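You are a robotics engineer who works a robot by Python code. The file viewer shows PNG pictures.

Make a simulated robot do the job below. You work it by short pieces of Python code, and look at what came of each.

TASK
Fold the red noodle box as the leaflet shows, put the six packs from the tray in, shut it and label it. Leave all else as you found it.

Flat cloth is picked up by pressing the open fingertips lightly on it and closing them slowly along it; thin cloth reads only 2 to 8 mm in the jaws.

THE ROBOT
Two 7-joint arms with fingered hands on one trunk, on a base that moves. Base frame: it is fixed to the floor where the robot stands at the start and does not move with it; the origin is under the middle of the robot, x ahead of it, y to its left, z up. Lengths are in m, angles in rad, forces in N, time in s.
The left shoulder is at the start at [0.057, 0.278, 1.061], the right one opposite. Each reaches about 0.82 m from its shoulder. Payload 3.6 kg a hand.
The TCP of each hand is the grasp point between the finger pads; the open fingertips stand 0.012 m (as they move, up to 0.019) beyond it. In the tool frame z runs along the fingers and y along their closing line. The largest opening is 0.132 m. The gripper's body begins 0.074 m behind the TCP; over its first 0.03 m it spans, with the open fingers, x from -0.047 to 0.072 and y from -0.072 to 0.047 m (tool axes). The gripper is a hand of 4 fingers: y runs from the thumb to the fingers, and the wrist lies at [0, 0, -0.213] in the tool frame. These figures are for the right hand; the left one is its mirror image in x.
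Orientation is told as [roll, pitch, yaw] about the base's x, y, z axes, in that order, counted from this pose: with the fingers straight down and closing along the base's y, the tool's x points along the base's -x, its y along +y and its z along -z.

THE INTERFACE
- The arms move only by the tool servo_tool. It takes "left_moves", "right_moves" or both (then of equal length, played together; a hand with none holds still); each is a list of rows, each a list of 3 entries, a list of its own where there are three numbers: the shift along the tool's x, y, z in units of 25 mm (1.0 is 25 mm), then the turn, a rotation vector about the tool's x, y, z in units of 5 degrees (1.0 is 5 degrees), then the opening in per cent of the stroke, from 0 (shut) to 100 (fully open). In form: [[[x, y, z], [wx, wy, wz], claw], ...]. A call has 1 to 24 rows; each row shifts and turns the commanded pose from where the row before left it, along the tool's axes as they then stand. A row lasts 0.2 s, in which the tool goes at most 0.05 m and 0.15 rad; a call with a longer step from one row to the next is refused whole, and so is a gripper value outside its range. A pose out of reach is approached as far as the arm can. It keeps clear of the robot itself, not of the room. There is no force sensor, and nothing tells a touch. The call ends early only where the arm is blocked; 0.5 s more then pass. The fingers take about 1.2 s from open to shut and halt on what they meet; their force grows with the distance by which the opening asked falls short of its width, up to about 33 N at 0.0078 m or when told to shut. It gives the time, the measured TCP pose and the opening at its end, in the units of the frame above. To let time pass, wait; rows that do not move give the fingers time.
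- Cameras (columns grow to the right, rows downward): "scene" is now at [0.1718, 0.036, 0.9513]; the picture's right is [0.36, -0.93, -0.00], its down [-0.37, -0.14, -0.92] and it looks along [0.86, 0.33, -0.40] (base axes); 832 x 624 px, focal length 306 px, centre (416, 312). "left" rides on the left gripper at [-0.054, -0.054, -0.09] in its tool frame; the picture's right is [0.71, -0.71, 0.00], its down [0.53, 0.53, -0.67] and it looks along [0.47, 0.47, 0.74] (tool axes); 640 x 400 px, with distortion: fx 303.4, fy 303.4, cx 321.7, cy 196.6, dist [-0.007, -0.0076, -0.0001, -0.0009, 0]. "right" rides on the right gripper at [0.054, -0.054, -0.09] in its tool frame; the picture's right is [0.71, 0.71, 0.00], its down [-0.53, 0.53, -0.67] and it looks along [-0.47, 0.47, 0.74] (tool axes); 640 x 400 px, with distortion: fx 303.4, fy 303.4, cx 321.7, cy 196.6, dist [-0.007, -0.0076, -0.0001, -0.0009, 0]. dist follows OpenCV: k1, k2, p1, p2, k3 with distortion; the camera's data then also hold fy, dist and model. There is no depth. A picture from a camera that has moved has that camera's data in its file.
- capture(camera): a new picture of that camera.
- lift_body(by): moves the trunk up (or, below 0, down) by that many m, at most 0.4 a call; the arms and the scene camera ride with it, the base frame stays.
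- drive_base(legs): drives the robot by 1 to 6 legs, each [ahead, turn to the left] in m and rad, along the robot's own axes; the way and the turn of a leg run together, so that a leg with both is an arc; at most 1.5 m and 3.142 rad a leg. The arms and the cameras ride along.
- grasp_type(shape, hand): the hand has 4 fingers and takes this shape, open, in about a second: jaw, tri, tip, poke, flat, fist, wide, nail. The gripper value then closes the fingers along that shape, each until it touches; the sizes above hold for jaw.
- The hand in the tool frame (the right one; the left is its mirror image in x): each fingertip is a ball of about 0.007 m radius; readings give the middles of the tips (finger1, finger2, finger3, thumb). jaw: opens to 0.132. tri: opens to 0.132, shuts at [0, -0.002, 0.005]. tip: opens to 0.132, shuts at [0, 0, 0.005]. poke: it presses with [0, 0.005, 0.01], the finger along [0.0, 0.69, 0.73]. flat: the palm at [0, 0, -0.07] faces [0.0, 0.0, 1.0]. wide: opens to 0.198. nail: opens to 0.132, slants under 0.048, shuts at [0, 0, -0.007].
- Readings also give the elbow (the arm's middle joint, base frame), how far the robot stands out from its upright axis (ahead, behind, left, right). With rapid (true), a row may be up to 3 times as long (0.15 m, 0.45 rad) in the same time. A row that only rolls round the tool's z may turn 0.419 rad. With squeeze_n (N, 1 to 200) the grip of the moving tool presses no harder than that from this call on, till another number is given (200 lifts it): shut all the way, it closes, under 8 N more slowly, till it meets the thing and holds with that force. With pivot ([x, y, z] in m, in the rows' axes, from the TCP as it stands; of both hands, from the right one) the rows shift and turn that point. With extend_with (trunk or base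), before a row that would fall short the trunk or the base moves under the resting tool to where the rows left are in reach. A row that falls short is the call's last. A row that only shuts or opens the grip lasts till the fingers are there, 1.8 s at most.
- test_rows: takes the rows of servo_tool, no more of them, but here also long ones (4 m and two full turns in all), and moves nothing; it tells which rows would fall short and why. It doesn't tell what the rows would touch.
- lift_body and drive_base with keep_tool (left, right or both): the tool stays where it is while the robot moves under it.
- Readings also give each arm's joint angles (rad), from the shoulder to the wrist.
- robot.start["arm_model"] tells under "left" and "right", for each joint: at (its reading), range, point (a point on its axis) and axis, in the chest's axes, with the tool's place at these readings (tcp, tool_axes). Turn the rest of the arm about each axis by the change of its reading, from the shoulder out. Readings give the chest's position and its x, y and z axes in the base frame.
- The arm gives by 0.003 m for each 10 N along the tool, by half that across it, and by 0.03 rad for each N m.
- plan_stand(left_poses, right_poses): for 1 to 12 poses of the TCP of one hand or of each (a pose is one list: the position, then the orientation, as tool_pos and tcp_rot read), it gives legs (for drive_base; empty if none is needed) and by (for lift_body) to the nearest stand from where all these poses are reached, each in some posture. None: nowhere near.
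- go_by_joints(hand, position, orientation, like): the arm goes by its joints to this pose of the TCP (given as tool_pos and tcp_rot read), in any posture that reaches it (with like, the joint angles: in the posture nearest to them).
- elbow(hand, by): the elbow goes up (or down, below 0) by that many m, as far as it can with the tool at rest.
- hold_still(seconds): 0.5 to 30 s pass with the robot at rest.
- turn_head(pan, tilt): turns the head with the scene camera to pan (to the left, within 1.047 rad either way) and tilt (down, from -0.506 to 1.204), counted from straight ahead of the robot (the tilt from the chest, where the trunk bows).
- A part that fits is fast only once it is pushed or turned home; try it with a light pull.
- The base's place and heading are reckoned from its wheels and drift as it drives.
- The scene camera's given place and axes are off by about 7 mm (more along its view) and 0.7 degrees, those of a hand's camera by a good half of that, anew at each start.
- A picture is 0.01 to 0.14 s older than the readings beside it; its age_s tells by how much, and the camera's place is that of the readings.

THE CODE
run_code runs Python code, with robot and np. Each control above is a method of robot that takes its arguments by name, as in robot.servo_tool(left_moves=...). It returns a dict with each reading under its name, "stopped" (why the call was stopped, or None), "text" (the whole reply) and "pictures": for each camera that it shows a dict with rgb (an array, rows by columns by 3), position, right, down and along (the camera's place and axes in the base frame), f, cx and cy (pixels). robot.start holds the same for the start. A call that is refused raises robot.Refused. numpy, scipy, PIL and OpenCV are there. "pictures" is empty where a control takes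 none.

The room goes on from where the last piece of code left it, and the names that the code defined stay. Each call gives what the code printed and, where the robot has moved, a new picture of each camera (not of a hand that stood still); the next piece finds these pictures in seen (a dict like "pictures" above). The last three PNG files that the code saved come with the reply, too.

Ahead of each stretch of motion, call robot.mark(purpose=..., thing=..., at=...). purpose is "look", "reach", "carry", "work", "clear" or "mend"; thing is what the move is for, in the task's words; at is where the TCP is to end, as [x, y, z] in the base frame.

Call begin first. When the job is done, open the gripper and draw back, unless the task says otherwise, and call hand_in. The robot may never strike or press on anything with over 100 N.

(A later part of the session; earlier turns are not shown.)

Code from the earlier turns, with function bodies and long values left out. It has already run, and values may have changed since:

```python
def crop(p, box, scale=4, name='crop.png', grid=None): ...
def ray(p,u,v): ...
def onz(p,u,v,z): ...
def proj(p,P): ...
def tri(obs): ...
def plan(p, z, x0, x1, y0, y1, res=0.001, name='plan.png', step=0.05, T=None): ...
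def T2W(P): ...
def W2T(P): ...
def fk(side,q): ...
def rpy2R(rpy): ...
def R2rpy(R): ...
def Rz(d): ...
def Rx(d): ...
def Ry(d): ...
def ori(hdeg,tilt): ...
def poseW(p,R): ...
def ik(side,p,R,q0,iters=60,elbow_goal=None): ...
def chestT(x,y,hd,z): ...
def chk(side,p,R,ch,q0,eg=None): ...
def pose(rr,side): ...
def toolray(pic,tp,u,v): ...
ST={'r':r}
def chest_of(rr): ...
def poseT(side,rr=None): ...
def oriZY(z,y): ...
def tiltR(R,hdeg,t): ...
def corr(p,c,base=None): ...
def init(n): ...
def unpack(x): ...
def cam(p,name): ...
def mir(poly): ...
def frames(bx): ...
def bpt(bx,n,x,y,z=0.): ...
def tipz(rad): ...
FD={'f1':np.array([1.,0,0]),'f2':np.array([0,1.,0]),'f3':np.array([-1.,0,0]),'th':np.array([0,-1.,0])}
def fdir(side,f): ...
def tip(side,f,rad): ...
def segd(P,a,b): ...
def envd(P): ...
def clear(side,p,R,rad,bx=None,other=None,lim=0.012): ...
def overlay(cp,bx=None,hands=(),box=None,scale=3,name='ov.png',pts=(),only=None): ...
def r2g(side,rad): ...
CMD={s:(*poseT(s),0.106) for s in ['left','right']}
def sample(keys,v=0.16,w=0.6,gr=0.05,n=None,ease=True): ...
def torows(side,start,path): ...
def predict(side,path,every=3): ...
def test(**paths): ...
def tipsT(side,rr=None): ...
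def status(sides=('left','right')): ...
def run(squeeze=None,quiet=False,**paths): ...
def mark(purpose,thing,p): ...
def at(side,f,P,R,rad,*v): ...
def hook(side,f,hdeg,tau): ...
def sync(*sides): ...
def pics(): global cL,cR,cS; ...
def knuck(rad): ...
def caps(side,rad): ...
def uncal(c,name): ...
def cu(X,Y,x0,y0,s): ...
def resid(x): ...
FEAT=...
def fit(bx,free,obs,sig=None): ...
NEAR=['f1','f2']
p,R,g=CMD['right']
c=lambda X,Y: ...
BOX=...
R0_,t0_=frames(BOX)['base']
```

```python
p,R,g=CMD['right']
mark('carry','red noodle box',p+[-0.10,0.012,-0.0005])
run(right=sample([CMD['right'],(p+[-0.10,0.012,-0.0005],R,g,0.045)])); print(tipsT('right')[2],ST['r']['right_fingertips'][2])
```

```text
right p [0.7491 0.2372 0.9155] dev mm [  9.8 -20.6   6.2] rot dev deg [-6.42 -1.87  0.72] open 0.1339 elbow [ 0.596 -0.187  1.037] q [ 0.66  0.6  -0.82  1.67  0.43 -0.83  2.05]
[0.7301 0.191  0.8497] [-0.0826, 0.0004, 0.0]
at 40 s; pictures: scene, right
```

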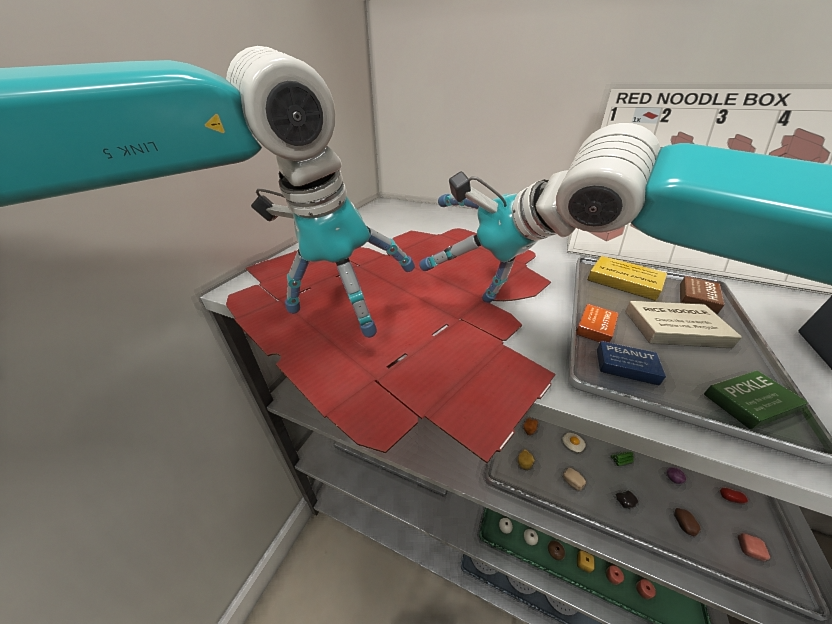

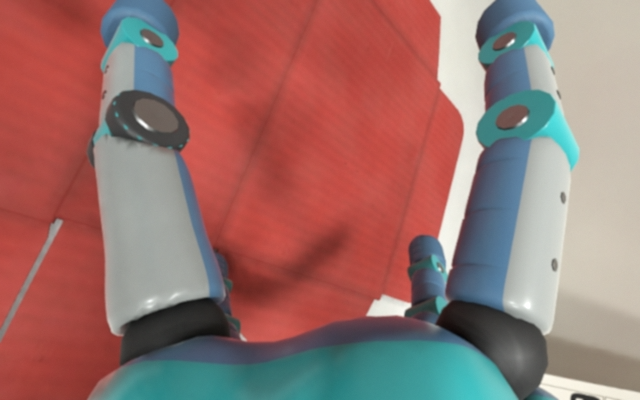

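```python
p,R,g=CMD['right']; T3=tipsT('right')[2]
k=at('right','f3',[T3[0]+0.002,T3[1]-0.006,0.853],R,g,0.04)
mark('mend','red noodle box',k[0])
run(right=sample([CMD['right'],k])); print(tipsT('right')[2],ST['r']['right_fingertips'][2],ST['r']['robot x, y, heading'],ST['r']['chest position'])
S=robot.capture(camera='scene')['pictures']['scene']; cS=cam(S,'scene')
crop(cS,(210,210,580,475),4,'a.png',10);
```

```text
right p [0.75   0.2107 0.9142] dev mm [ 0.5 -4.4 -3.2] rot dev deg [-1.64 -0.22 -0.05] open 0.1318 elbow [ 0.582 -0.223  1.028] q [ 0.56  0.68 -0.76  1.75  0.44 -0.74  2.07]
[0.739  0.1913 0.8621] [-0.0557, -0.0007, 0.0102] [0.189, 0.0175, 0.294] [0.1934, 0.019, 1.2293]
at 42 s; pictures: scene, right, a.png
```

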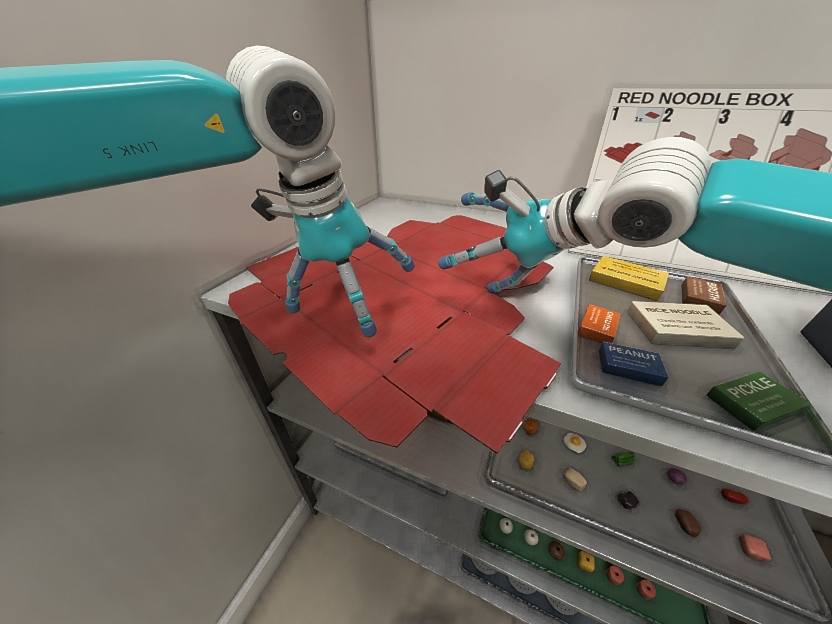

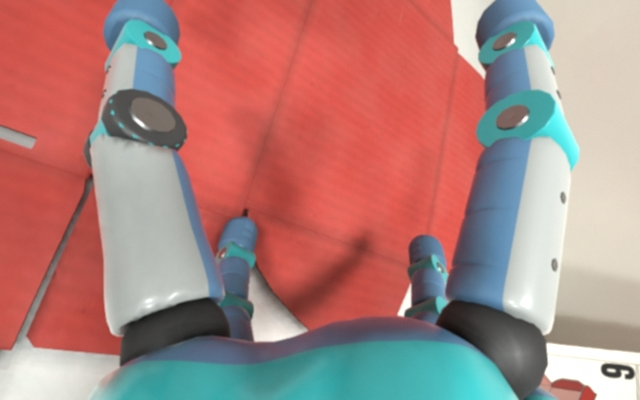

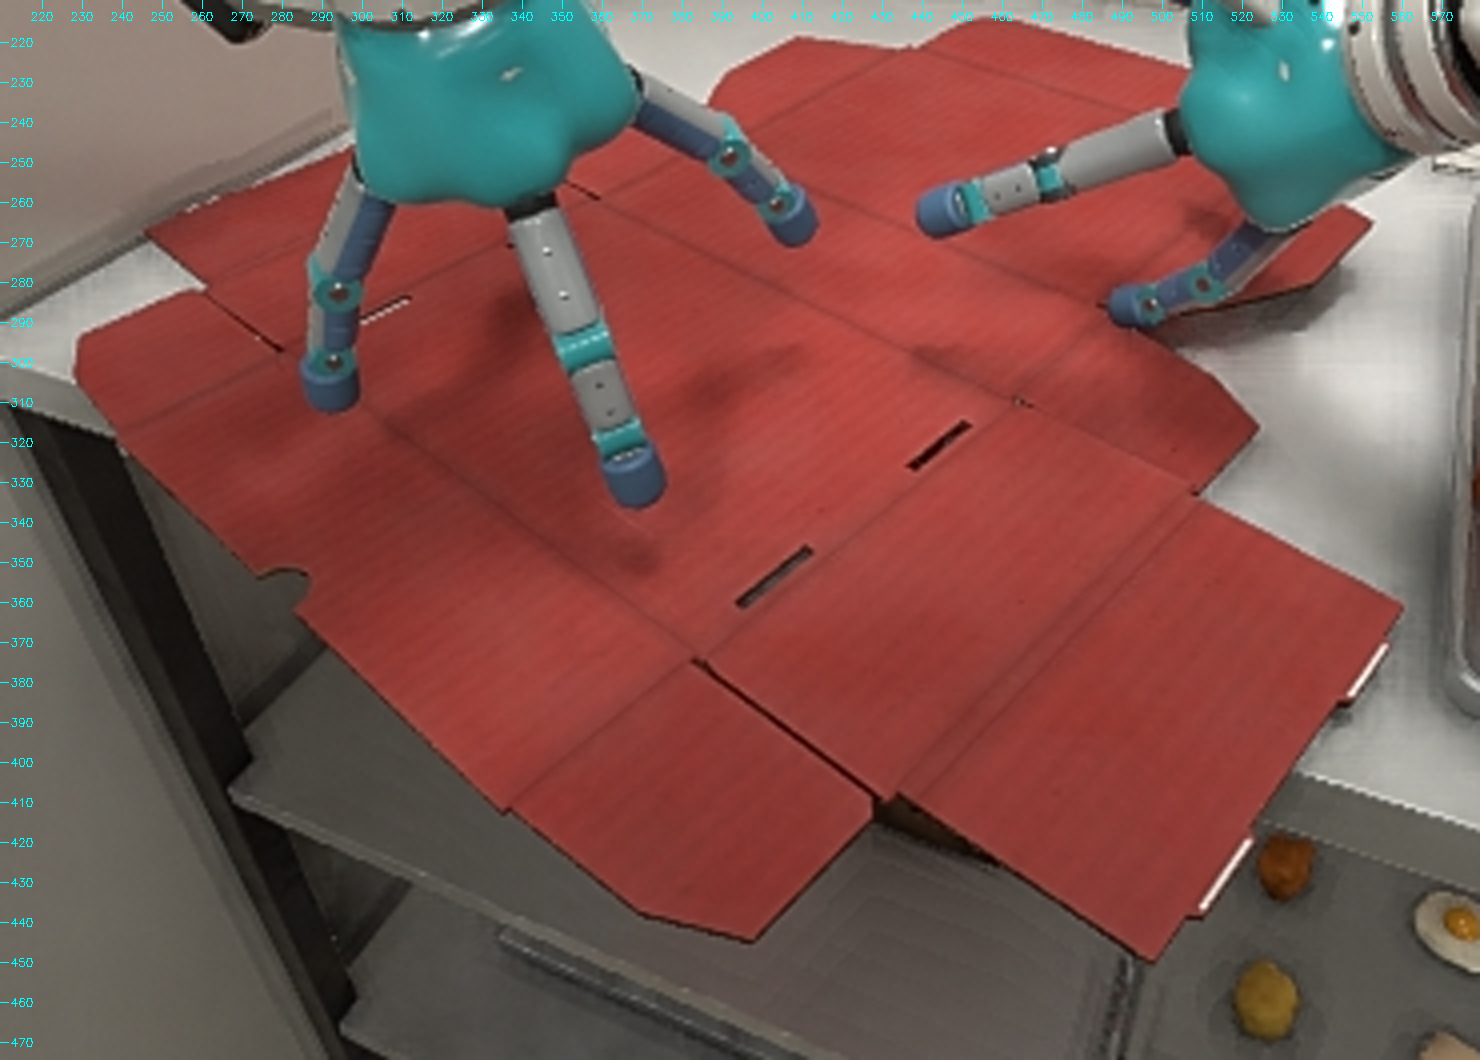

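```python
pics(); c=lambda X,Y:cu(X,Y,210,210,4)
obsS=dict(LWf=c(145,231),LFe=c(79,334),LFe2=c(74,376),nL=c(257,577),nR=c(295,611),fTR=c(505,811),RFe2=c(641,912),RFe=c(753,941),RWf=c(1153,963),RWb=c(1404,606),sRf=c(775,576),sRb=c(939,446),bFR=c(694,659),bFL=c(284,350),bBL=c(601,198),bBR=c(1015,400),RBe=c(1261,426),RBe2=c(1215,373),Df=c(1372,224),Df2=c(1319,281),DLf=c(797,37),DLf2=c(727,71))
obsR=dict(V=(246,210),bBR=(91,177))
BOX=fit(dict(BOX,x=0.63,y=0.34,yaw=-20),['x','y','yaw','dz','pitch','roll','back','lid','oR','oL','ebR','dR'],[(cS,obsS),(cR,obsR)])
for n in ['LWf','LWb','RWf','RWb','bFR','bFL','bBR','bBL','V','Df2','Df']: print(n,bpt(BOX,*FEAT[n]))
overlay(cR,BOX,[],None,2,'b.png',pts=[tipsT('right')[2]],only=['lid','dR','ebR','back','tuck'])
overlay(cS,BOX,[],(210,210,580,475),4,'a.png')
```

```text
{'x': 0.6406, 'y': 0.35, 'yaw': -18.5426, 'dz': 0.0074, 'pitch': -2.4529, 'roll': 0.0901, 'back': -3.8136, 'lid': 8.1984, 'oR': 0.0765, 'oL': -1.8135, 'ebR': -1.0209, 'dR': 2.7826} res [-0.8  0.3 -0.4  0.9 -0.9  0.3 -0.4 -0.6 -0.9 -0.3 -0.9  0.5 -1.2  0.4 -0.9  0.3 -0.3  0.3  0.4 -0.2  0.1  0.4  0.3 -0.1 -0.1  0.1 -0.6  0.  -1.3 -0.3  0.
 -0.1  0.3 -0.6 -0.1  1.8  0.2 -1.3 -2.3  0.9  0.7 -0.1  0.3  1.4  1.4  1.7  7.5  1. ]
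LWf [0.6558 0.6177 0.8413]
LWb [0.7903 0.5726 0.8474]
RWf [0.4911 0.1273 0.8451]
RWb [0.6256 0.0822 0.8512]
bFR [0.5293 0.2648 0.8449]
bFL [0.6032 0.4851 0.8452]
bBR [0.677  0.2149 0.8515]
bBL [0.7511 0.4358 0.8519]
V [0.744  0.2009 0.8499]
Df2 [0.7861 0.1278 0.8601]
Df [0.8398 0.1097 0.8669]
at 42 s; pictures: b.png, a.png
```

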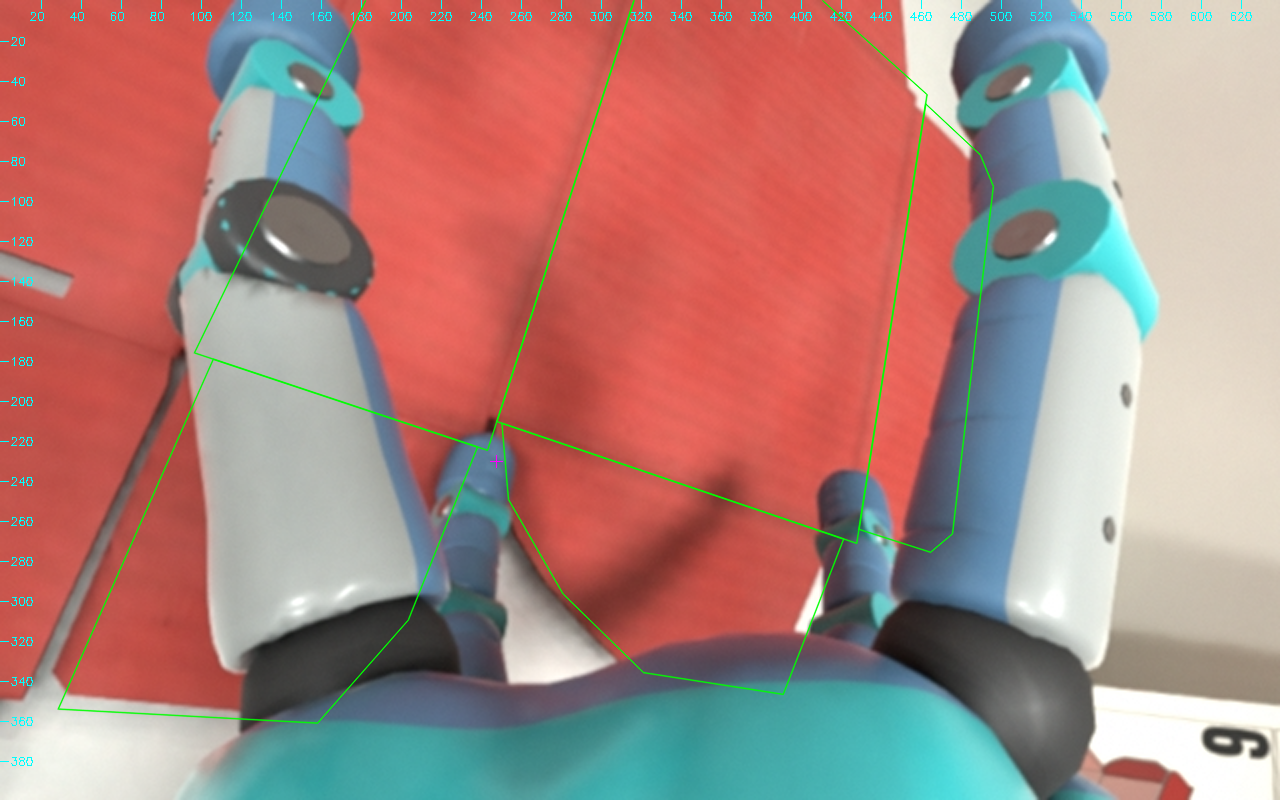

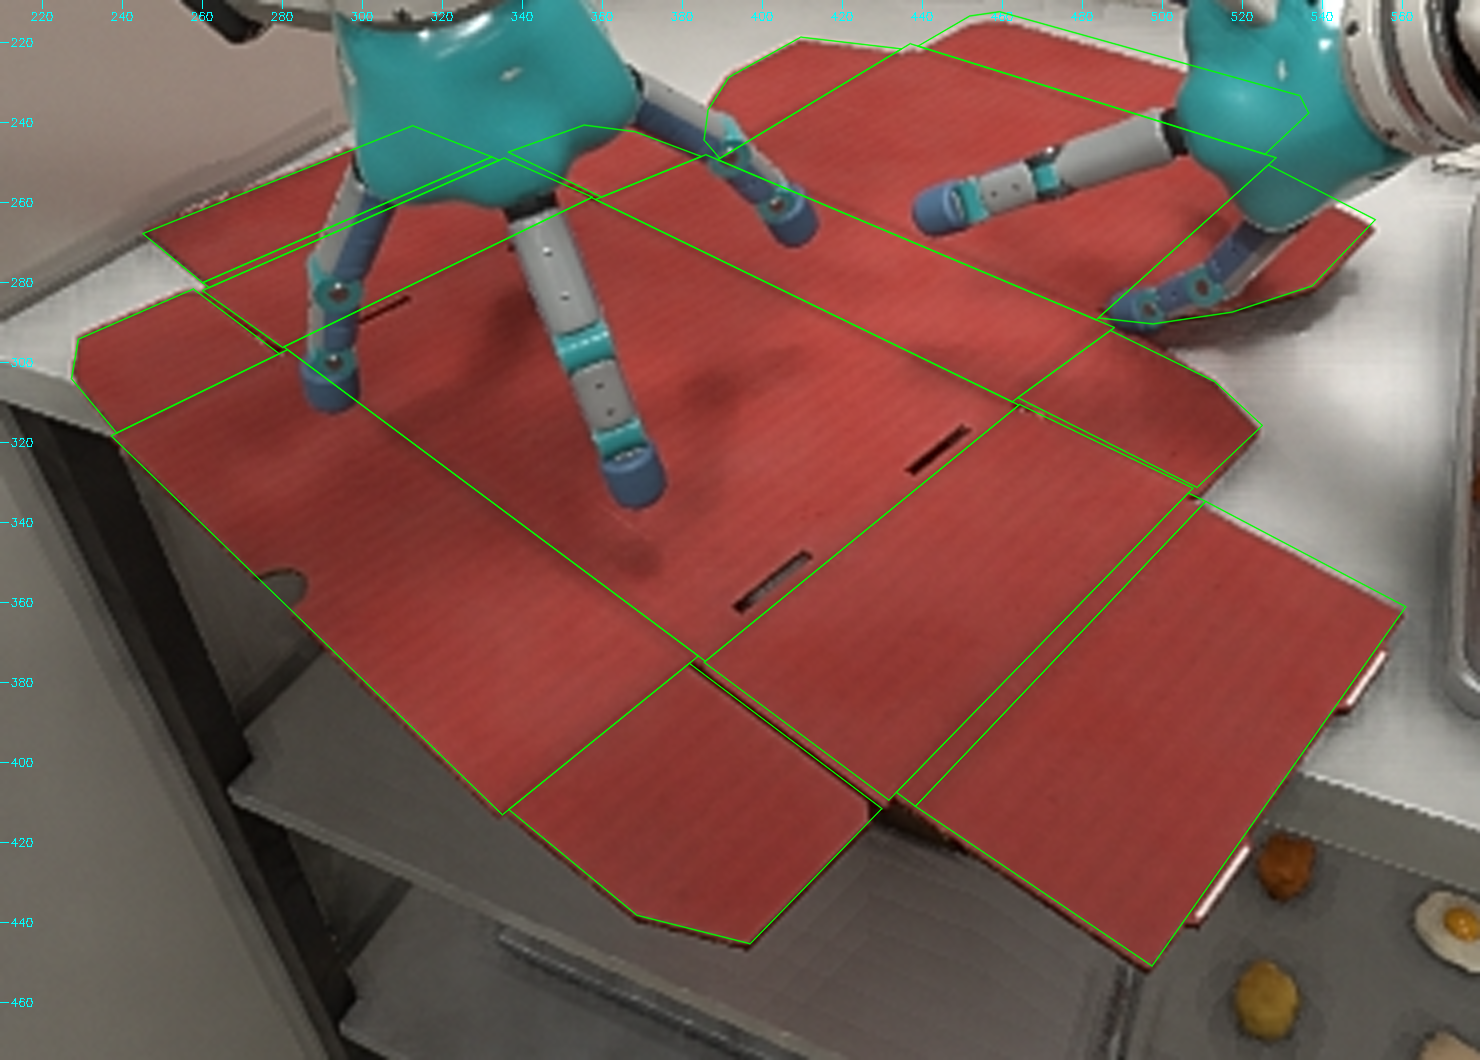

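```python
sync('left')
RLs=tiltR(tiltR(ori(225,0),0,16),90,4)
for f in FD: print(f,RLs@tip('left',f,0.08))
kL=[CMD['left'],at('left','f2',[0.539,0.279,0.866],RLs,0.08,0.06),at('left','f2',[0.538,0.277,0.8455],RLs,0.08,0.025)]
pathL=sample(kL); predict('left',pathL)
print(clear('left',*pathL[-1],BOX,('right',*poseT('right'),0.073),lim=0.02))
mark('work','red noodle box',pathL[-1][0]); run(left=pathL); print(tipsT('left')); status(['right']); print(tipsT('right')[2],ST['r']['right_fingertips'][2])
```

```text
f1 [-0.0538  0.0576 -0.0135]
f2 [-0.0538 -0.0552 -0.0213]
f3 [ 0.0549 -0.0574  0.0098]
th [0.0549 0.0555 0.0177]
l 0 [0.609 0.35  0.892] [ 1.02  0.34 -1.01  1.41 -2.28  1.42  1.38] err 0.0001 d 0.494 [0.3  0.49 1.09]
l 3 [0.592 0.334 0.885] [ 1.    0.33 -1.06  1.49 -2.35  1.47  1.47] err 0.0000 d 0.481 [0.3  0.48 1.08]
l 6 [0.592 0.332 0.87 ] [ 0.98  0.32 -1.08  1.46 -2.37  1.44  1.46] err 0.0000 d 0.486 [0.29 0.48 1.08]
l 7 [0.592 0.332 0.867] [ 0.98  0.32 -1.08  1.46 -2.37  1.44  1.46] err 0.0000 d 0.487 [0.29 0.48 1.08]
f2t/front:-7 f2t/base:-7 f1t/front:-0 f2t/efR:5 f2t/oR:7 f2m/base:8 f2m/front:8
left p [0.5928 0.3332 0.8686] dev mm [0.9 1.  1.8] rot dev deg [-0.49  0.32 -0.06] open 0.1447 elbow [0.292 0.482 1.075] q [ 0.98  0.32 -1.08  1.47 -2.36  1.44  1.46]
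[[0.5394 0.3899 0.8557]
 [0.5383 0.2768 0.8485]
 [0.6473 0.2759 0.8791]
 [0.6479 0.3888 0.8868]]
right p [0.7492 0.2162 0.9176] dev mm [-0.3  1.2  0.2] rot dev deg [-0.11  0.03 -0.22] open 0.1319 elbow [ 0.581 -0.219  1.028] q [ 0.56  0.66 -0.75  1.74  0.43 -0.72  2.08]
[0.7324 0.1866 0.8524] [-0.0733, 0.0005, 0.0062]
at 44 s; pictures: scene, right, left
```

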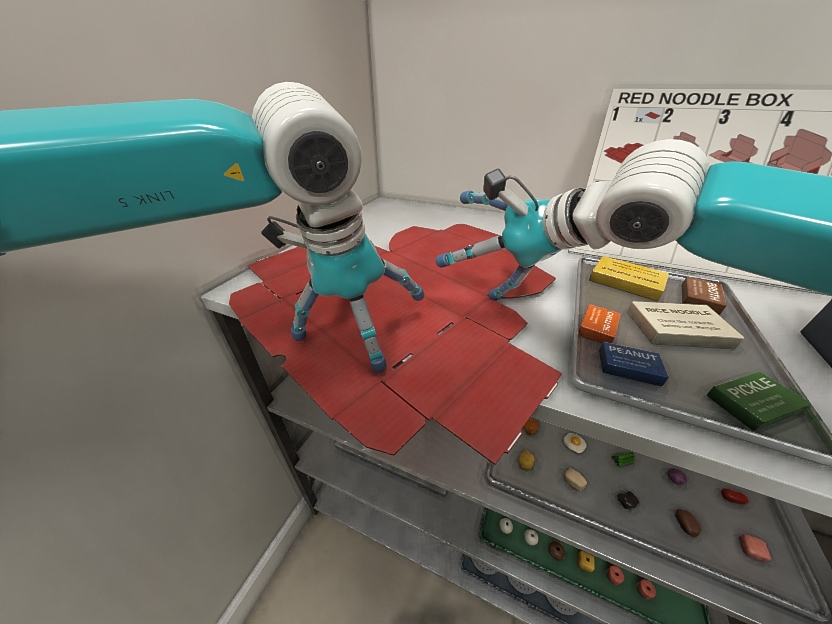

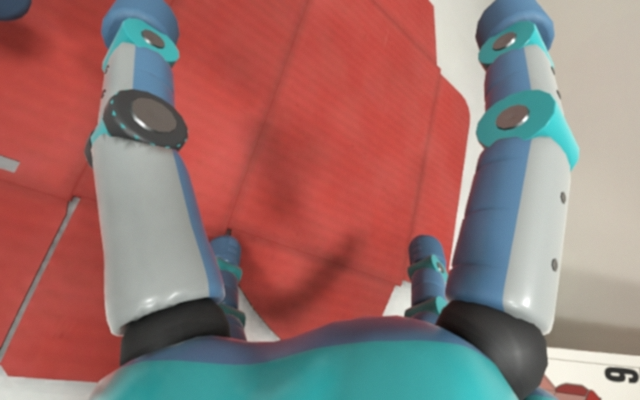

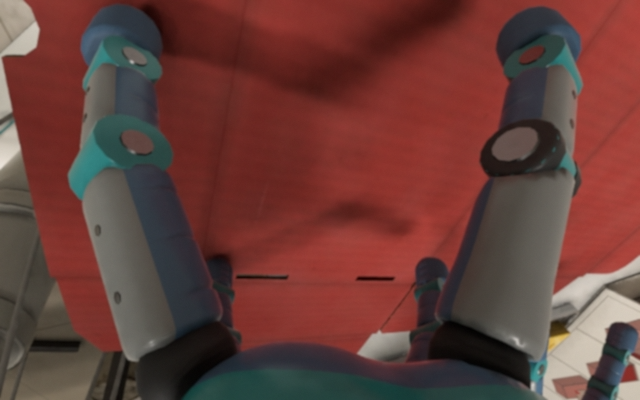

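```python
pics(); crop(cS,(210,210,580,475),4,'a.png',10);
```

```text
at 44 s; pictures: a.png
```

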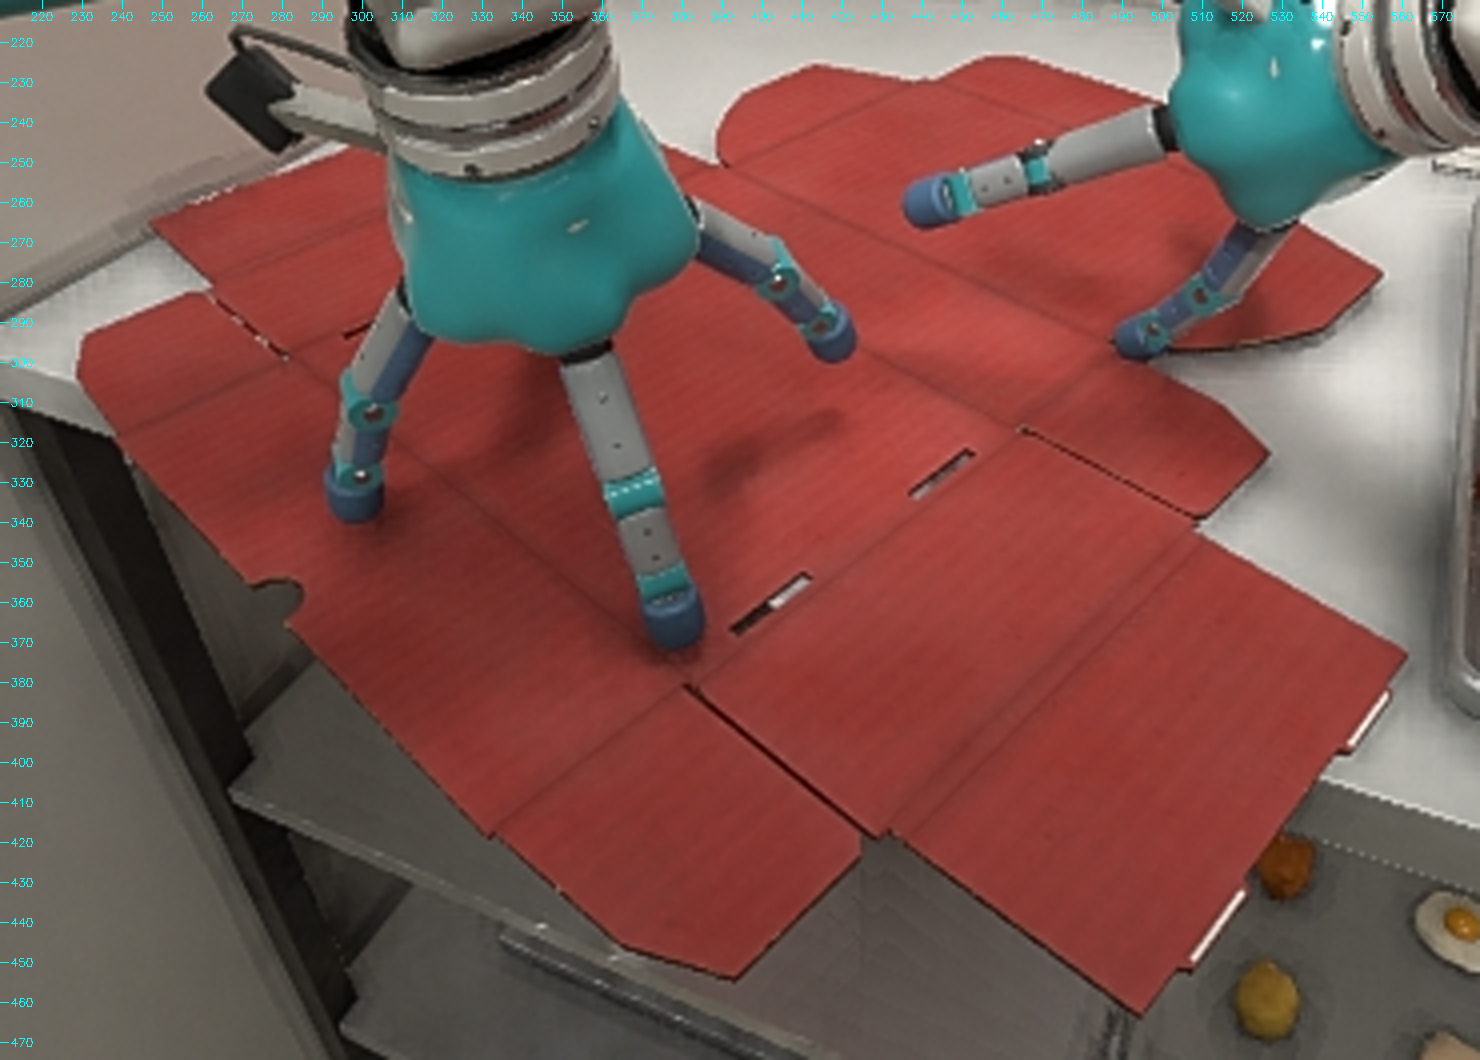

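```python
c=lambda X,Y:cu(X,Y,210,210,4)
obsS=dict(LWf=c(148,223),LFe=c(84,336),LFe2=c(77,378),nL=c(249,586),nR=c(285,624),fTR=c(489,837),RFe2=c(624,945),RFe=c(736,978),RWf=c(1142,1014),RWb=c(1408,654),sRf=c(771,603),sRb=c(942,473),bFR=c(686,686),bFL=c(288,359),bBR=c(1019,428),RBe=c(1272,453),RBe2=c(1226,404),Df=c(1384,273),Df2=c(1325,325),DLf=c(817,64),DLf2=c(745,93),VL=c(725,166))
BOX=fit(dict(x=0.64,y=0.35,yaw=-19),['x','y','yaw','dz','pitch','roll','oL','back'],[(cS,obsS)])
for n in ['LWf','RWf','RWb','bFR','V','Df2','Df']: print(n,bpt(BOX,*FEAT[n]))
sync('right')
Rh=hook('right','f3',58,62)
Pout=bpt(BOX,'base',0.205,-0.185); print(Pout)
kR=[CMD['right'],at('right','f3',[*bpt(BOX,'base',0.165,-0.16)[:2],0.859],Rh,0.073,0.05),at('right','f3',[Pout[0],Pout[1],0.852],Rh,0.073,0.05)]
pathR=sample(kR)
for i in range(0,len(pathR)): print(i,clear('right',*pathR[i],BOX,('left',*CMD['left'])))
p,R,g=CMD['left']; n=len(pathR)
pathL=[CMD['left']]*(n-2)+[(p+[0,0,-z],R,g) for z in (0.001,0.002,0.003,0.004)]
mark('work','red noodle box',pathR[-1][0]); run(left=pathL,right=pathR); print(tipsT('left')[:2],tipsT('right')[2])
```

```text
{'x': 0.6362, 'y': 0.3462, 'yaw': -19.881, 'dz': 0.0032, 'pitch': -1.3933, 'roll': 0.558, 'oL': 0.4222, 'back': -0.1218} res [ 0.1 -0.  -0.   0.7 -0.4  0.1  0.6 -0.2  0.3 -0.5 -0.   0.  -0.8  0.  -0.4  0.1 -0.2  0.3  0.4 -0.4  0.6  0.2  0.5  0.2  0.5 -0.2 -0.3 -0.4  0.4  0.4  0.1
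 -0.5 -0.2  0.1 -0.4 -0.4 -1.2  0.6 -0.  -0.3 -0.3  0.1  0.7 -0. ]
LWf [0.6573 0.6136 0.846 ]
RWf [0.4815 0.127  0.84  ]
RWb [0.615  0.0788 0.8434]
bFR [0.5229 0.2636 0.8412]
V [0.7361 0.1947 0.8465]
Df2 [0.7773 0.1203 0.8474]
Df [0.8309 0.1009 0.8487]
[0.7661 0.1025 0.8474]
0 f3t/ebR:-1 f3t/dR:0 f3t/back:0 f3t/table:5 f3t/lid:7 f3m/ebR:9
1 f3t/dR:2 f3t/ebR:2 f3t/table:7 f3t/back:7 f3m/ebR:12
2 f3t/dR:4 f3t/ebR:6 f3t/table:9
3 f3t/dR:7 f3t/table:10 f3t/ebR:10
4 f3t/dR:9 f3t/table:10
5 f3t/table:10 f3t/dR:11
6 f3t/table:10
7 f3t/table:9
8 f3t/table:8
9 f3t/table:6
10 f3t/table:4 f3t/dR:12
11 f3t/table:3 f3m/tray:10 f3t/dR:11 f3t/tray:11
left p [0.5921 0.3318 0.8641] dev mm [ 0.2 -0.4  1.3] rot dev deg [-0.52  0.6   0.31] open 0.1447 elbow [0.295 0.478 1.074] q [ 0.98  0.31 -1.08  1.45 -2.36  1.44  1.46]
right p [0.7828 0.1269 0.9192] dev mm [ 0.9 -1.   0.4] rot dev deg [ 0.18  0.08 -0.05] open 0.132 elbow [ 0.57  -0.299  1.052] q [ 0.42  0.9  -0.7   1.81  0.48 -0.49  2.09]
[[0.5382 0.3881 0.8514]
 [0.5382 0.2759 0.8452]] [0.768  0.1018 0.8517]
at 47 s; pictures: scene, right, left
```

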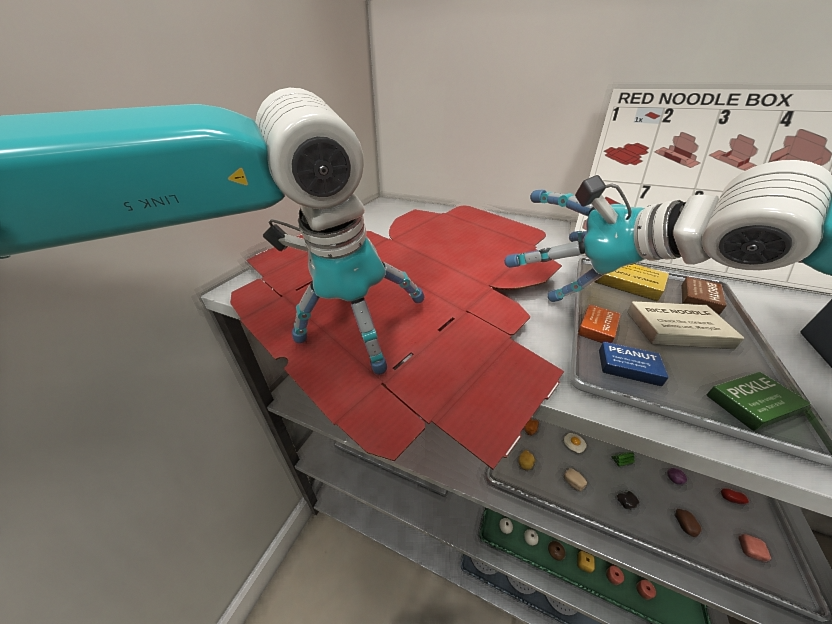

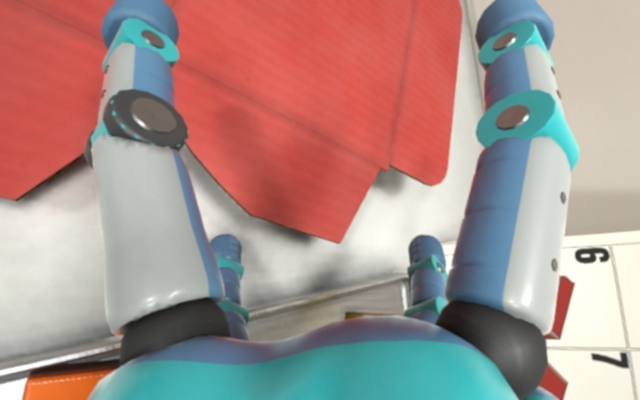

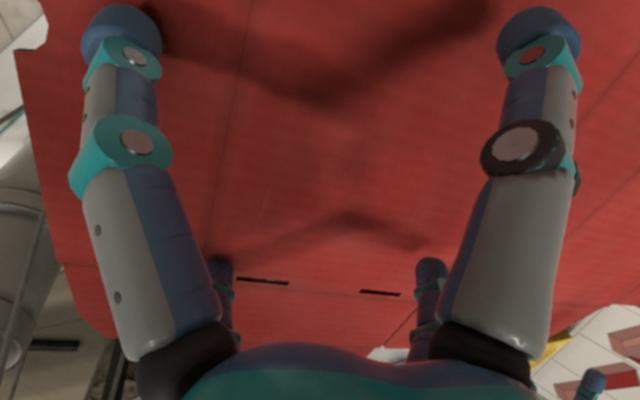

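```python
pics(); crop(cS,(380,190,600,400),6,'a.png',10); crop(cR,(150,100,470,320),4,'b.png',10);
```

```text
at 47 s; pictures: a.png, b.png
```

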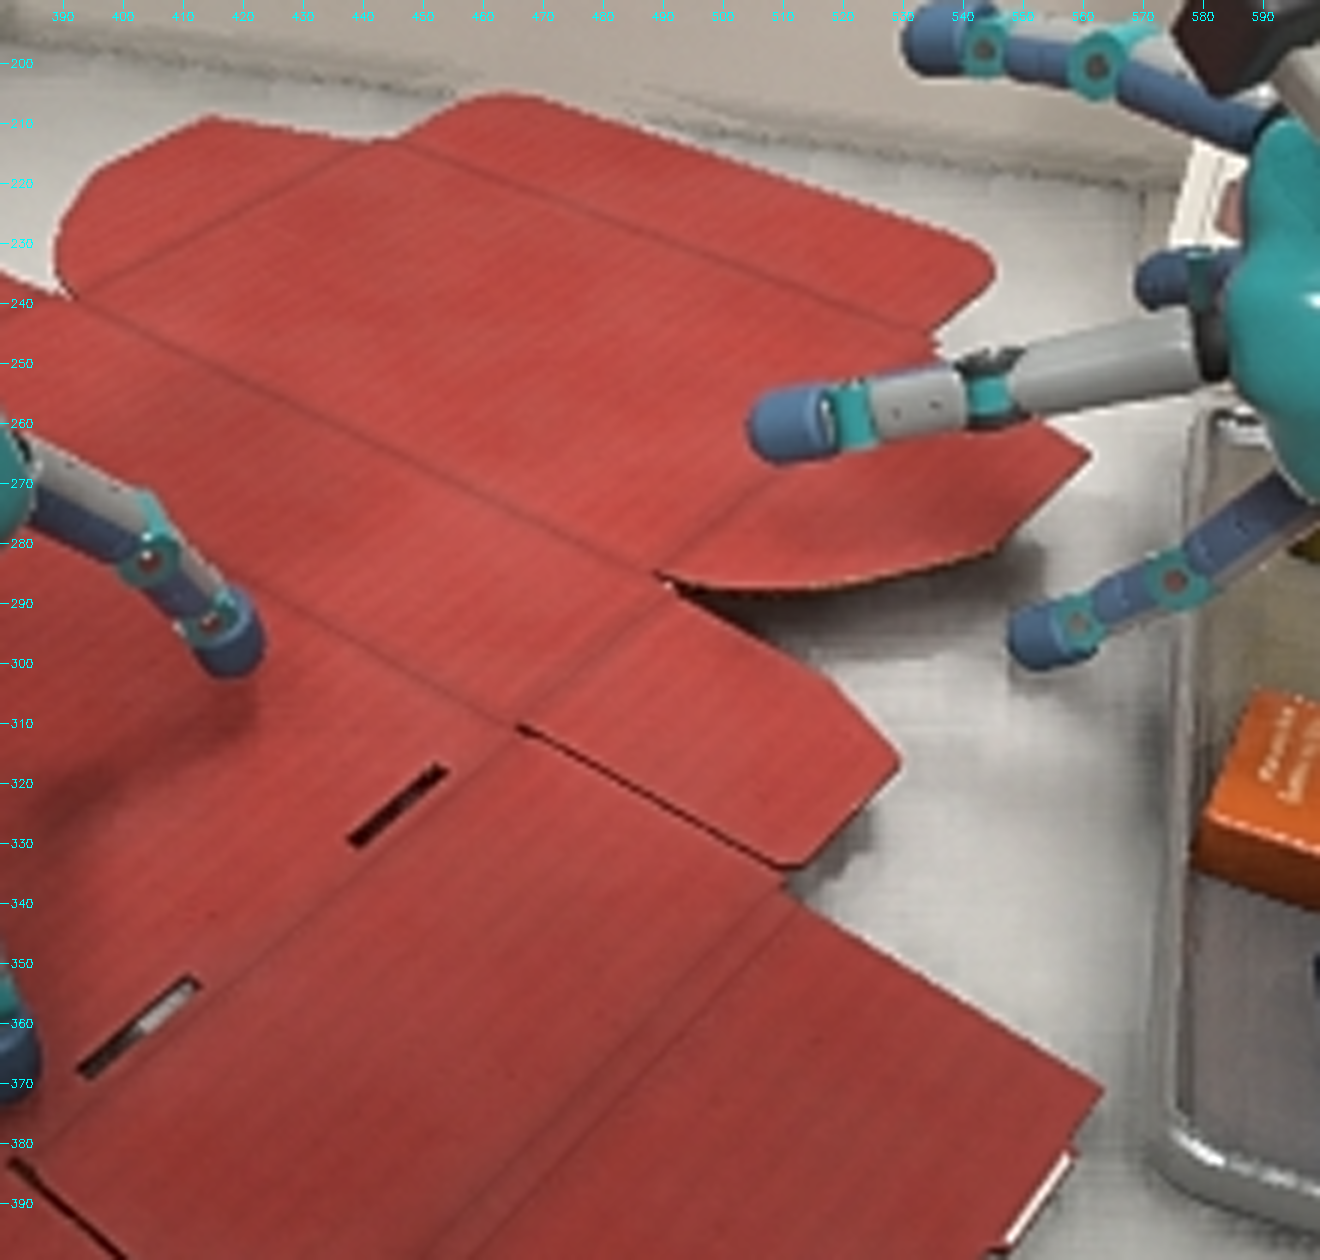

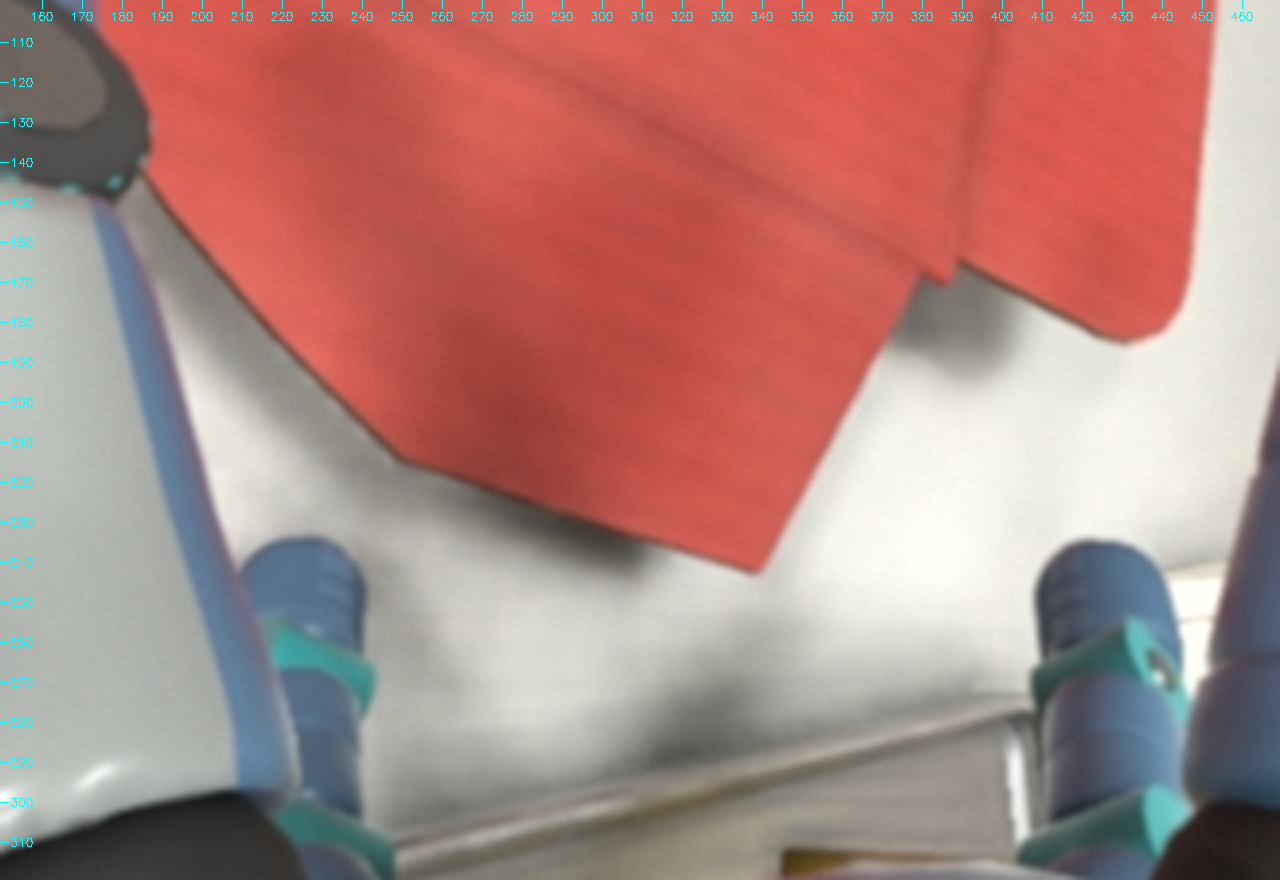

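```python
c=lambda X,Y:cu(X,Y,380,190,6); d=lambda X,Y:cu(X,Y,150,100,4)
print(tri([(cS,*c(1093,454)),(cR,*d(760,574))]),tri([(cS,*c(997,549)),(cR,*d(402,460))]),tri([(cS,*c(944,343)),(cR,*d(951,287))]))
BOX=fit(BOX,['x','y','yaw','dz','pitch','roll','back','lid','dR'],[(cS,dict(Df=c(1093,454),Df2=c(997,549),lTR=c(944,343),V=c(652,571),RBe=c(903,763),RBe2=c(830,677),bBR=c(516,726),sRb=c(398,806),sRf=c(138,1026),RWb=c(1105,1091),DLf=c(214,116),VL=c(75,299))),(cR,dict(Df=d(760,574),Df2=d(402,460),lTR=d(951,287)))])
```

```text
(array([0.8254, 0.0973, 0.8755]), [0.13137930699167738, 0.3505982020724641]) (array([0.7726, 0.1163, 0.8703]), [0.03102382992712845, 0.07619703810685081]) (array([0.872 , 0.1416, 0.8796]), [0.12743699730300093, 0.3369288845681074])
{'x': 0.6358, 'y': 0.3454, 'yaw': -20.8742, 'dz': 0.0123, 'pitch': -7.3013, 'roll': 2.7551, 'oL': 0.4222, 'back': -1.1013, 'lid': -0.848, 'dR': 0.9063} res [ 0.   0.  -0.9  0.   0.5  0.1  1.2  0.9  0.7 -0.7  1.2  0.7  0.4  0.4  0.1  0.  -0.2  0.   0.1 -0.1  0.5  0.3  0.1 -1.   0.2 -0.6 -0.4 -2.4  0.2  0.7]
at 47 s; pictures: none, as the robot has not moved
```

```python
sync('right')
YAW=BOX['yaw']
Rh1=hook('right','f3',62,74)
Pin=bpt(BOX,'lid',0.215,-0.130); print(Pin)
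kR=[CMD['right'],at('right','f3',[*bpt(BOX,'lid',0.21,-0.16)[:2],0.852],hook('right','f3',60,68),0.073,0.05),at('right','f3',[Pin[0],Pin[1],0.855],Rh1,0.069,0.05)]
pathR=sample(kR); predict('right',pathR)
for i in range(0,len(pathR),2): print(i,clear('right',*pathR[i],BOX,('left',*CMD['left'])))
FL=dict(x=0.6358,y=0.3454,yaw=YAW)
RLh=Rz(YAW)@tiltR(ori(225,0),0,30)
PH=bpt(FL,'base',-0.012,0.03); print(PH)
kL=[CMD['left'],at('left',NEAR,[0.548,0.335,0.875],RLs,0.075,0.07),at('left',NEAR,[PH[0]-0.01,PH[1],0.895],RLh,0.018,0.12),at('left',NEAR,[PH[0],PH[1],0.872],RLh,0.018,0.06),at('left',NEAR,[PH[0],PH[1],0.8495],RLh,0.018,0.03)]
pathL=sample(kL); predict('left',pathL)
for i in range(0,len(pathL),2): print(i,clear('left',*pathL[i],BOX,('right',*pathR[-1])))
for a in [100,110,120]: print(a,clear('left',*pathL[-1],dict(FL,back=a),lim=0.02))
print(test(right=pathR),test(left=pathL))
```

```text
[0.79   0.1478 0.8708]
r 0 [0.784 0.132 0.92 ] [ 0.41  0.88 -0.7   1.78  0.47 -0.45  2.08] err 0.0000 d 0.423 [ 0.57 -0.3   1.05]
r 3 [0.794 0.156 0.923] [ 0.43  0.8  -0.71  1.65  0.44 -0.22  2.04] err 0.0000 d 0.450 [ 0.57 -0.28  1.03]
r 4 [0.797 0.16  0.923] [ 0.44  0.79 -0.72  1.62  0.43 -0.19  2.04] err 0.0002 d 0.456 [ 0.57 -0.27  1.03]
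0 f3t/table:3 f3t/dR:10
2 f3m/dR:-1 f3t/dR:-0 f3t/table:4 f3m/table:11
4 f3m/dR:-8 f3p/dR:-3 f3t/dR:1 f3t/table:6 f3m/table:11
[0.6353 0.3777 0.841 ]
l 0 [0.593 0.332 0.872] [ 0.99  0.32 -1.08  1.47 -2.37  1.45  1.47] err 0.0000 d 0.485 [0.29 0.48 1.08]
l 3 [0.603 0.339 0.898] [ 1.01  0.36 -1.04  1.51 -2.32  1.42  1.38] err 0.0000 d 0.478 [0.29 0.49 1.09]
l 6 [0.623 0.367 0.905] [ 0.98  0.46 -0.99  1.48 -2.23  1.21  1.09] err 0.0000 d 0.482 [0.27 0.52 1.09]
l 9 [0.642 0.375 0.89 ] [ 0.96  0.45 -0.99  1.37 -2.16  1.07  0.88] err 0.0000 d 0.501 [0.27 0.51 1.08]
l 12 [0.643 0.375 0.866] [ 0.94  0.42 -1.    1.31 -2.17  1.02  0.85] err 0.0001 d 0.511 [0.27 0.51 1.08]
l 14 [0.643 0.375 0.86 ] [ 0.93  0.41 -1.01  1.3  -2.18  1.    0.84] err 0.0000 d 0.513 [0.27 0.51 1.07]
0 f2t/base:-0 f2t/front:5 f1t/front:7
2 
4 
6 
8 
10 f1t/base:5 f2t/base:7
12 f1t/base:-8 f2t/base:-7 f1m/base:-1 f2m/base:2 tht/base:2 f3t/base:3 f1t/table:6
14 f1t/base:-8 f2t/base:-8 f1m/base:-6 f2m/base:-4 tht/base:-4 f3t/base:-3 f1t/table:1
100 f2t/base:-1 f1t/base:-1 f1t/table:1 f2t/table:1 f1m/base:5 f2m/base:5 f1m/table:7
110 f2t/base:-1 f1t/base:-1 f1t/table:1 f2t/table:1 f1m/base:5 f2m/base:5 f1m/table:7
120 f2t/base:-1 f1t/base:-1 f1t/table:1 f2t/table:1 f1m/base:5 f2m/base:5 f1m/table:7
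every row is in reach
right fingertips at the last pose, as now bent (base frame): [[0.828, 0.0, 0.991], [0.871, -0.063, 0.921], [0.802, -0.031, 0.851], [0.76, 0.031, 0.921]] every row is in reach
left fingertips at the last pose, as now bent (base frame): [[0.702, 0.295, 0.83], [0.639, 0.202, 0.83], [0.721, 0.148, 0.887], [0.783, 0.242, 0.887]]
at 47 s; pictures: scene
```

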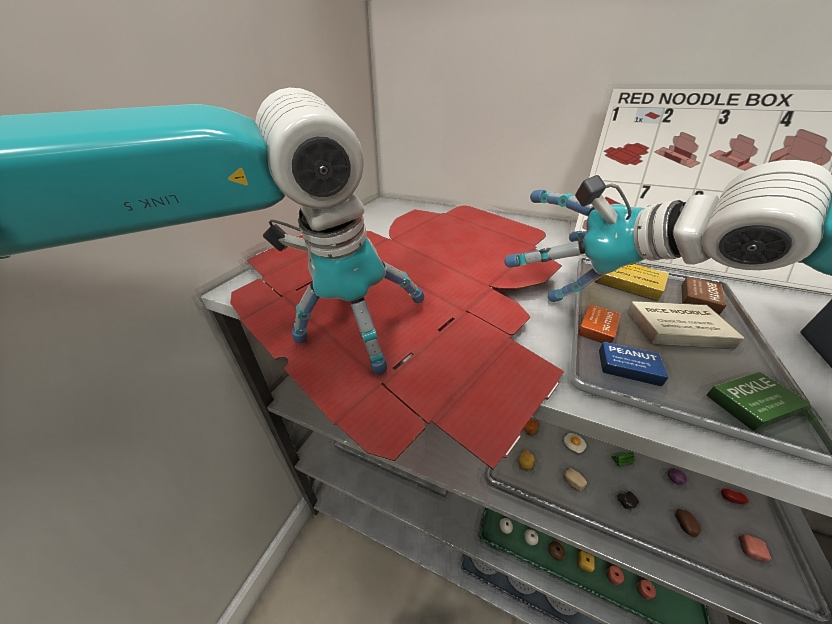

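```python
Rh1=hook('right','f3',66,71)
Pin=bpt(BOX,'lid',0.215,-0.119)
kR=[CMD['right'],at('right','f3',[*bpt(BOX,'lid',0.21,-0.16)[:2],0.855],hook('right','f3',62,66),0.06,0.05),at('right','f3',[Pin[0],Pin[1],0.8585],Rh1,0.052,0.05)]
pathR=sample(kR)
for i in range(0,len(pathR)): print(i,clear('right',*pathR[i],BOX,('left',*CMD['left'])))
mark('work','red noodle box',pathR[-1][0]); run(right=pathR); print(tipsT('right')[2],ST['r']['right_fingertips'][2])
```

```text
0 f3t/table:3 f3t/dR:9 f3m/table:11 f3m/tray:12
1 f3t/dR:3 f3t/table:6 f3m/dR:8 f3m/table:10
2 f3t/dR:2 f3m/dR:2 f3t/table:6 f3m/table:9
3 f3m/dR:-2 f3t/dR:3 f3p/dR:6 f3t/table:7 f3m/table:9
4 f3m/dR:-4 f3p/dR:-4 f3t/dR:3 f3t/table:8 f3m/table:9
5 f3p/dR:-8 f3m/dR:-5 f3t/dR:3 f3t/lid:8 f3t/table:9 f3m/table:9
right p [0.7968 0.1706 0.9085] dev mm [-2.   1.3 -0.8] rot dev deg [-0.26 -0.15 -0.01] open 0.083 elbow [ 0.594 -0.267  1.059] q [ 0.56  0.85 -0.88  1.55  0.58 -0.13  1.98]
[0.7935 0.161  0.8648] [-0.0446, 0.0007, 0.0048]
at 49 s; pictures: scene, right
```

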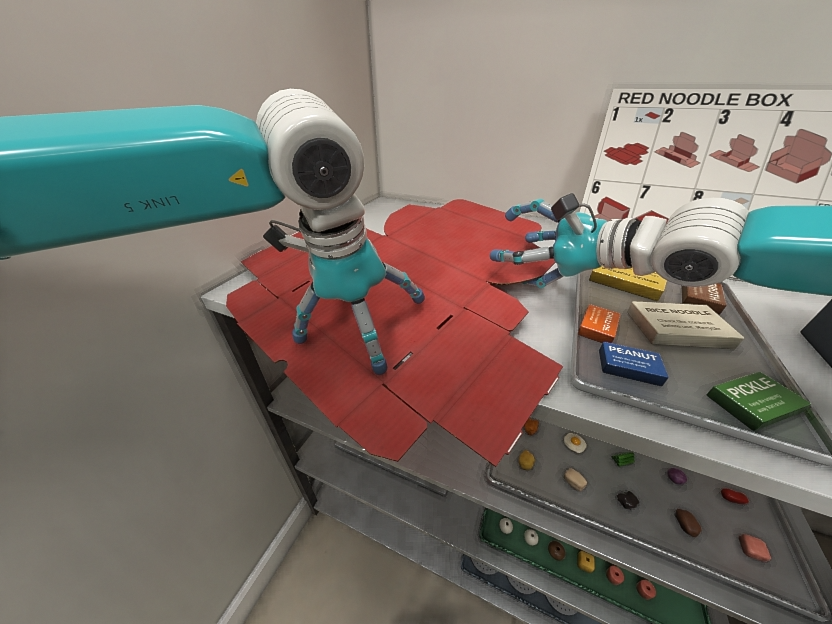

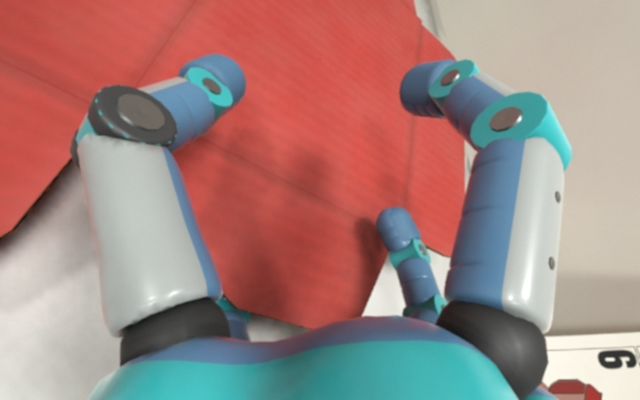

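```python
print(ST['r']['right_fingertips'])
PH=bpt(FL,'base',-0.012,0.012)
kL=[CMD['left'],at('left',NEAR,[0.548,0.335,0.875],RLs,0.075,0.07),at('left',NEAR,[PH[0]-0.01,PH[1],0.895],RLh,0.018,0.12),at('left',NEAR,[PH[0],PH[1],0.872],RLh,0.018,0.06),at('left',NEAR,[PH[0],PH[1],0.850],RLh,0.018,0.03)]
pathL=sample(kL)
mark('work','red noodle box',pathL[-1][0]); run(left=pathL); print(tipsT('left')); status(['right']); print(tipsT('right')[2],ST['r']['right_fingertips'])
```

```text
[[0.0452, 0.0004, 0.0068], [-0.0001, 0.045, 0.006], [-0.0446, 0.0007, 0.0048], [0.0005, -0.0496, 0.0045]]
left p [0.6356 0.3579 0.861 ] dev mm [-1.2  0.   0.3] rot dev deg [-0.22  0.01  0.56] open 0.023 elbow [0.27  0.504 1.071] q [ 0.93  0.41 -1.02  1.36 -2.22  1.02  0.92]
[[0.6313 0.3713 0.8512]
 [0.6246 0.3505 0.8522]
 [0.6441 0.3425 0.8629]
 [0.6522 0.3646 0.8628]]
right p [0.7977 0.1706 0.9078] dev mm [-1.1  1.3 -1.5] rot dev deg [-0.15 -0.18 -0.01] open 0.0904 elbow [ 0.594 -0.264  1.056] q [ 0.56  0.85 -0.88  1.55  0.58 -0.12  1.98]
[0.793  0.1591 0.8573] [[0.0513, -0.0004, 0.0047], [0.0003, 0.0525, 0.0045], [-0.0518, 0.0001, 0.0048], [-0.0003, -0.052, 0.005]]
at 53 s; pictures: scene, right, left
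```

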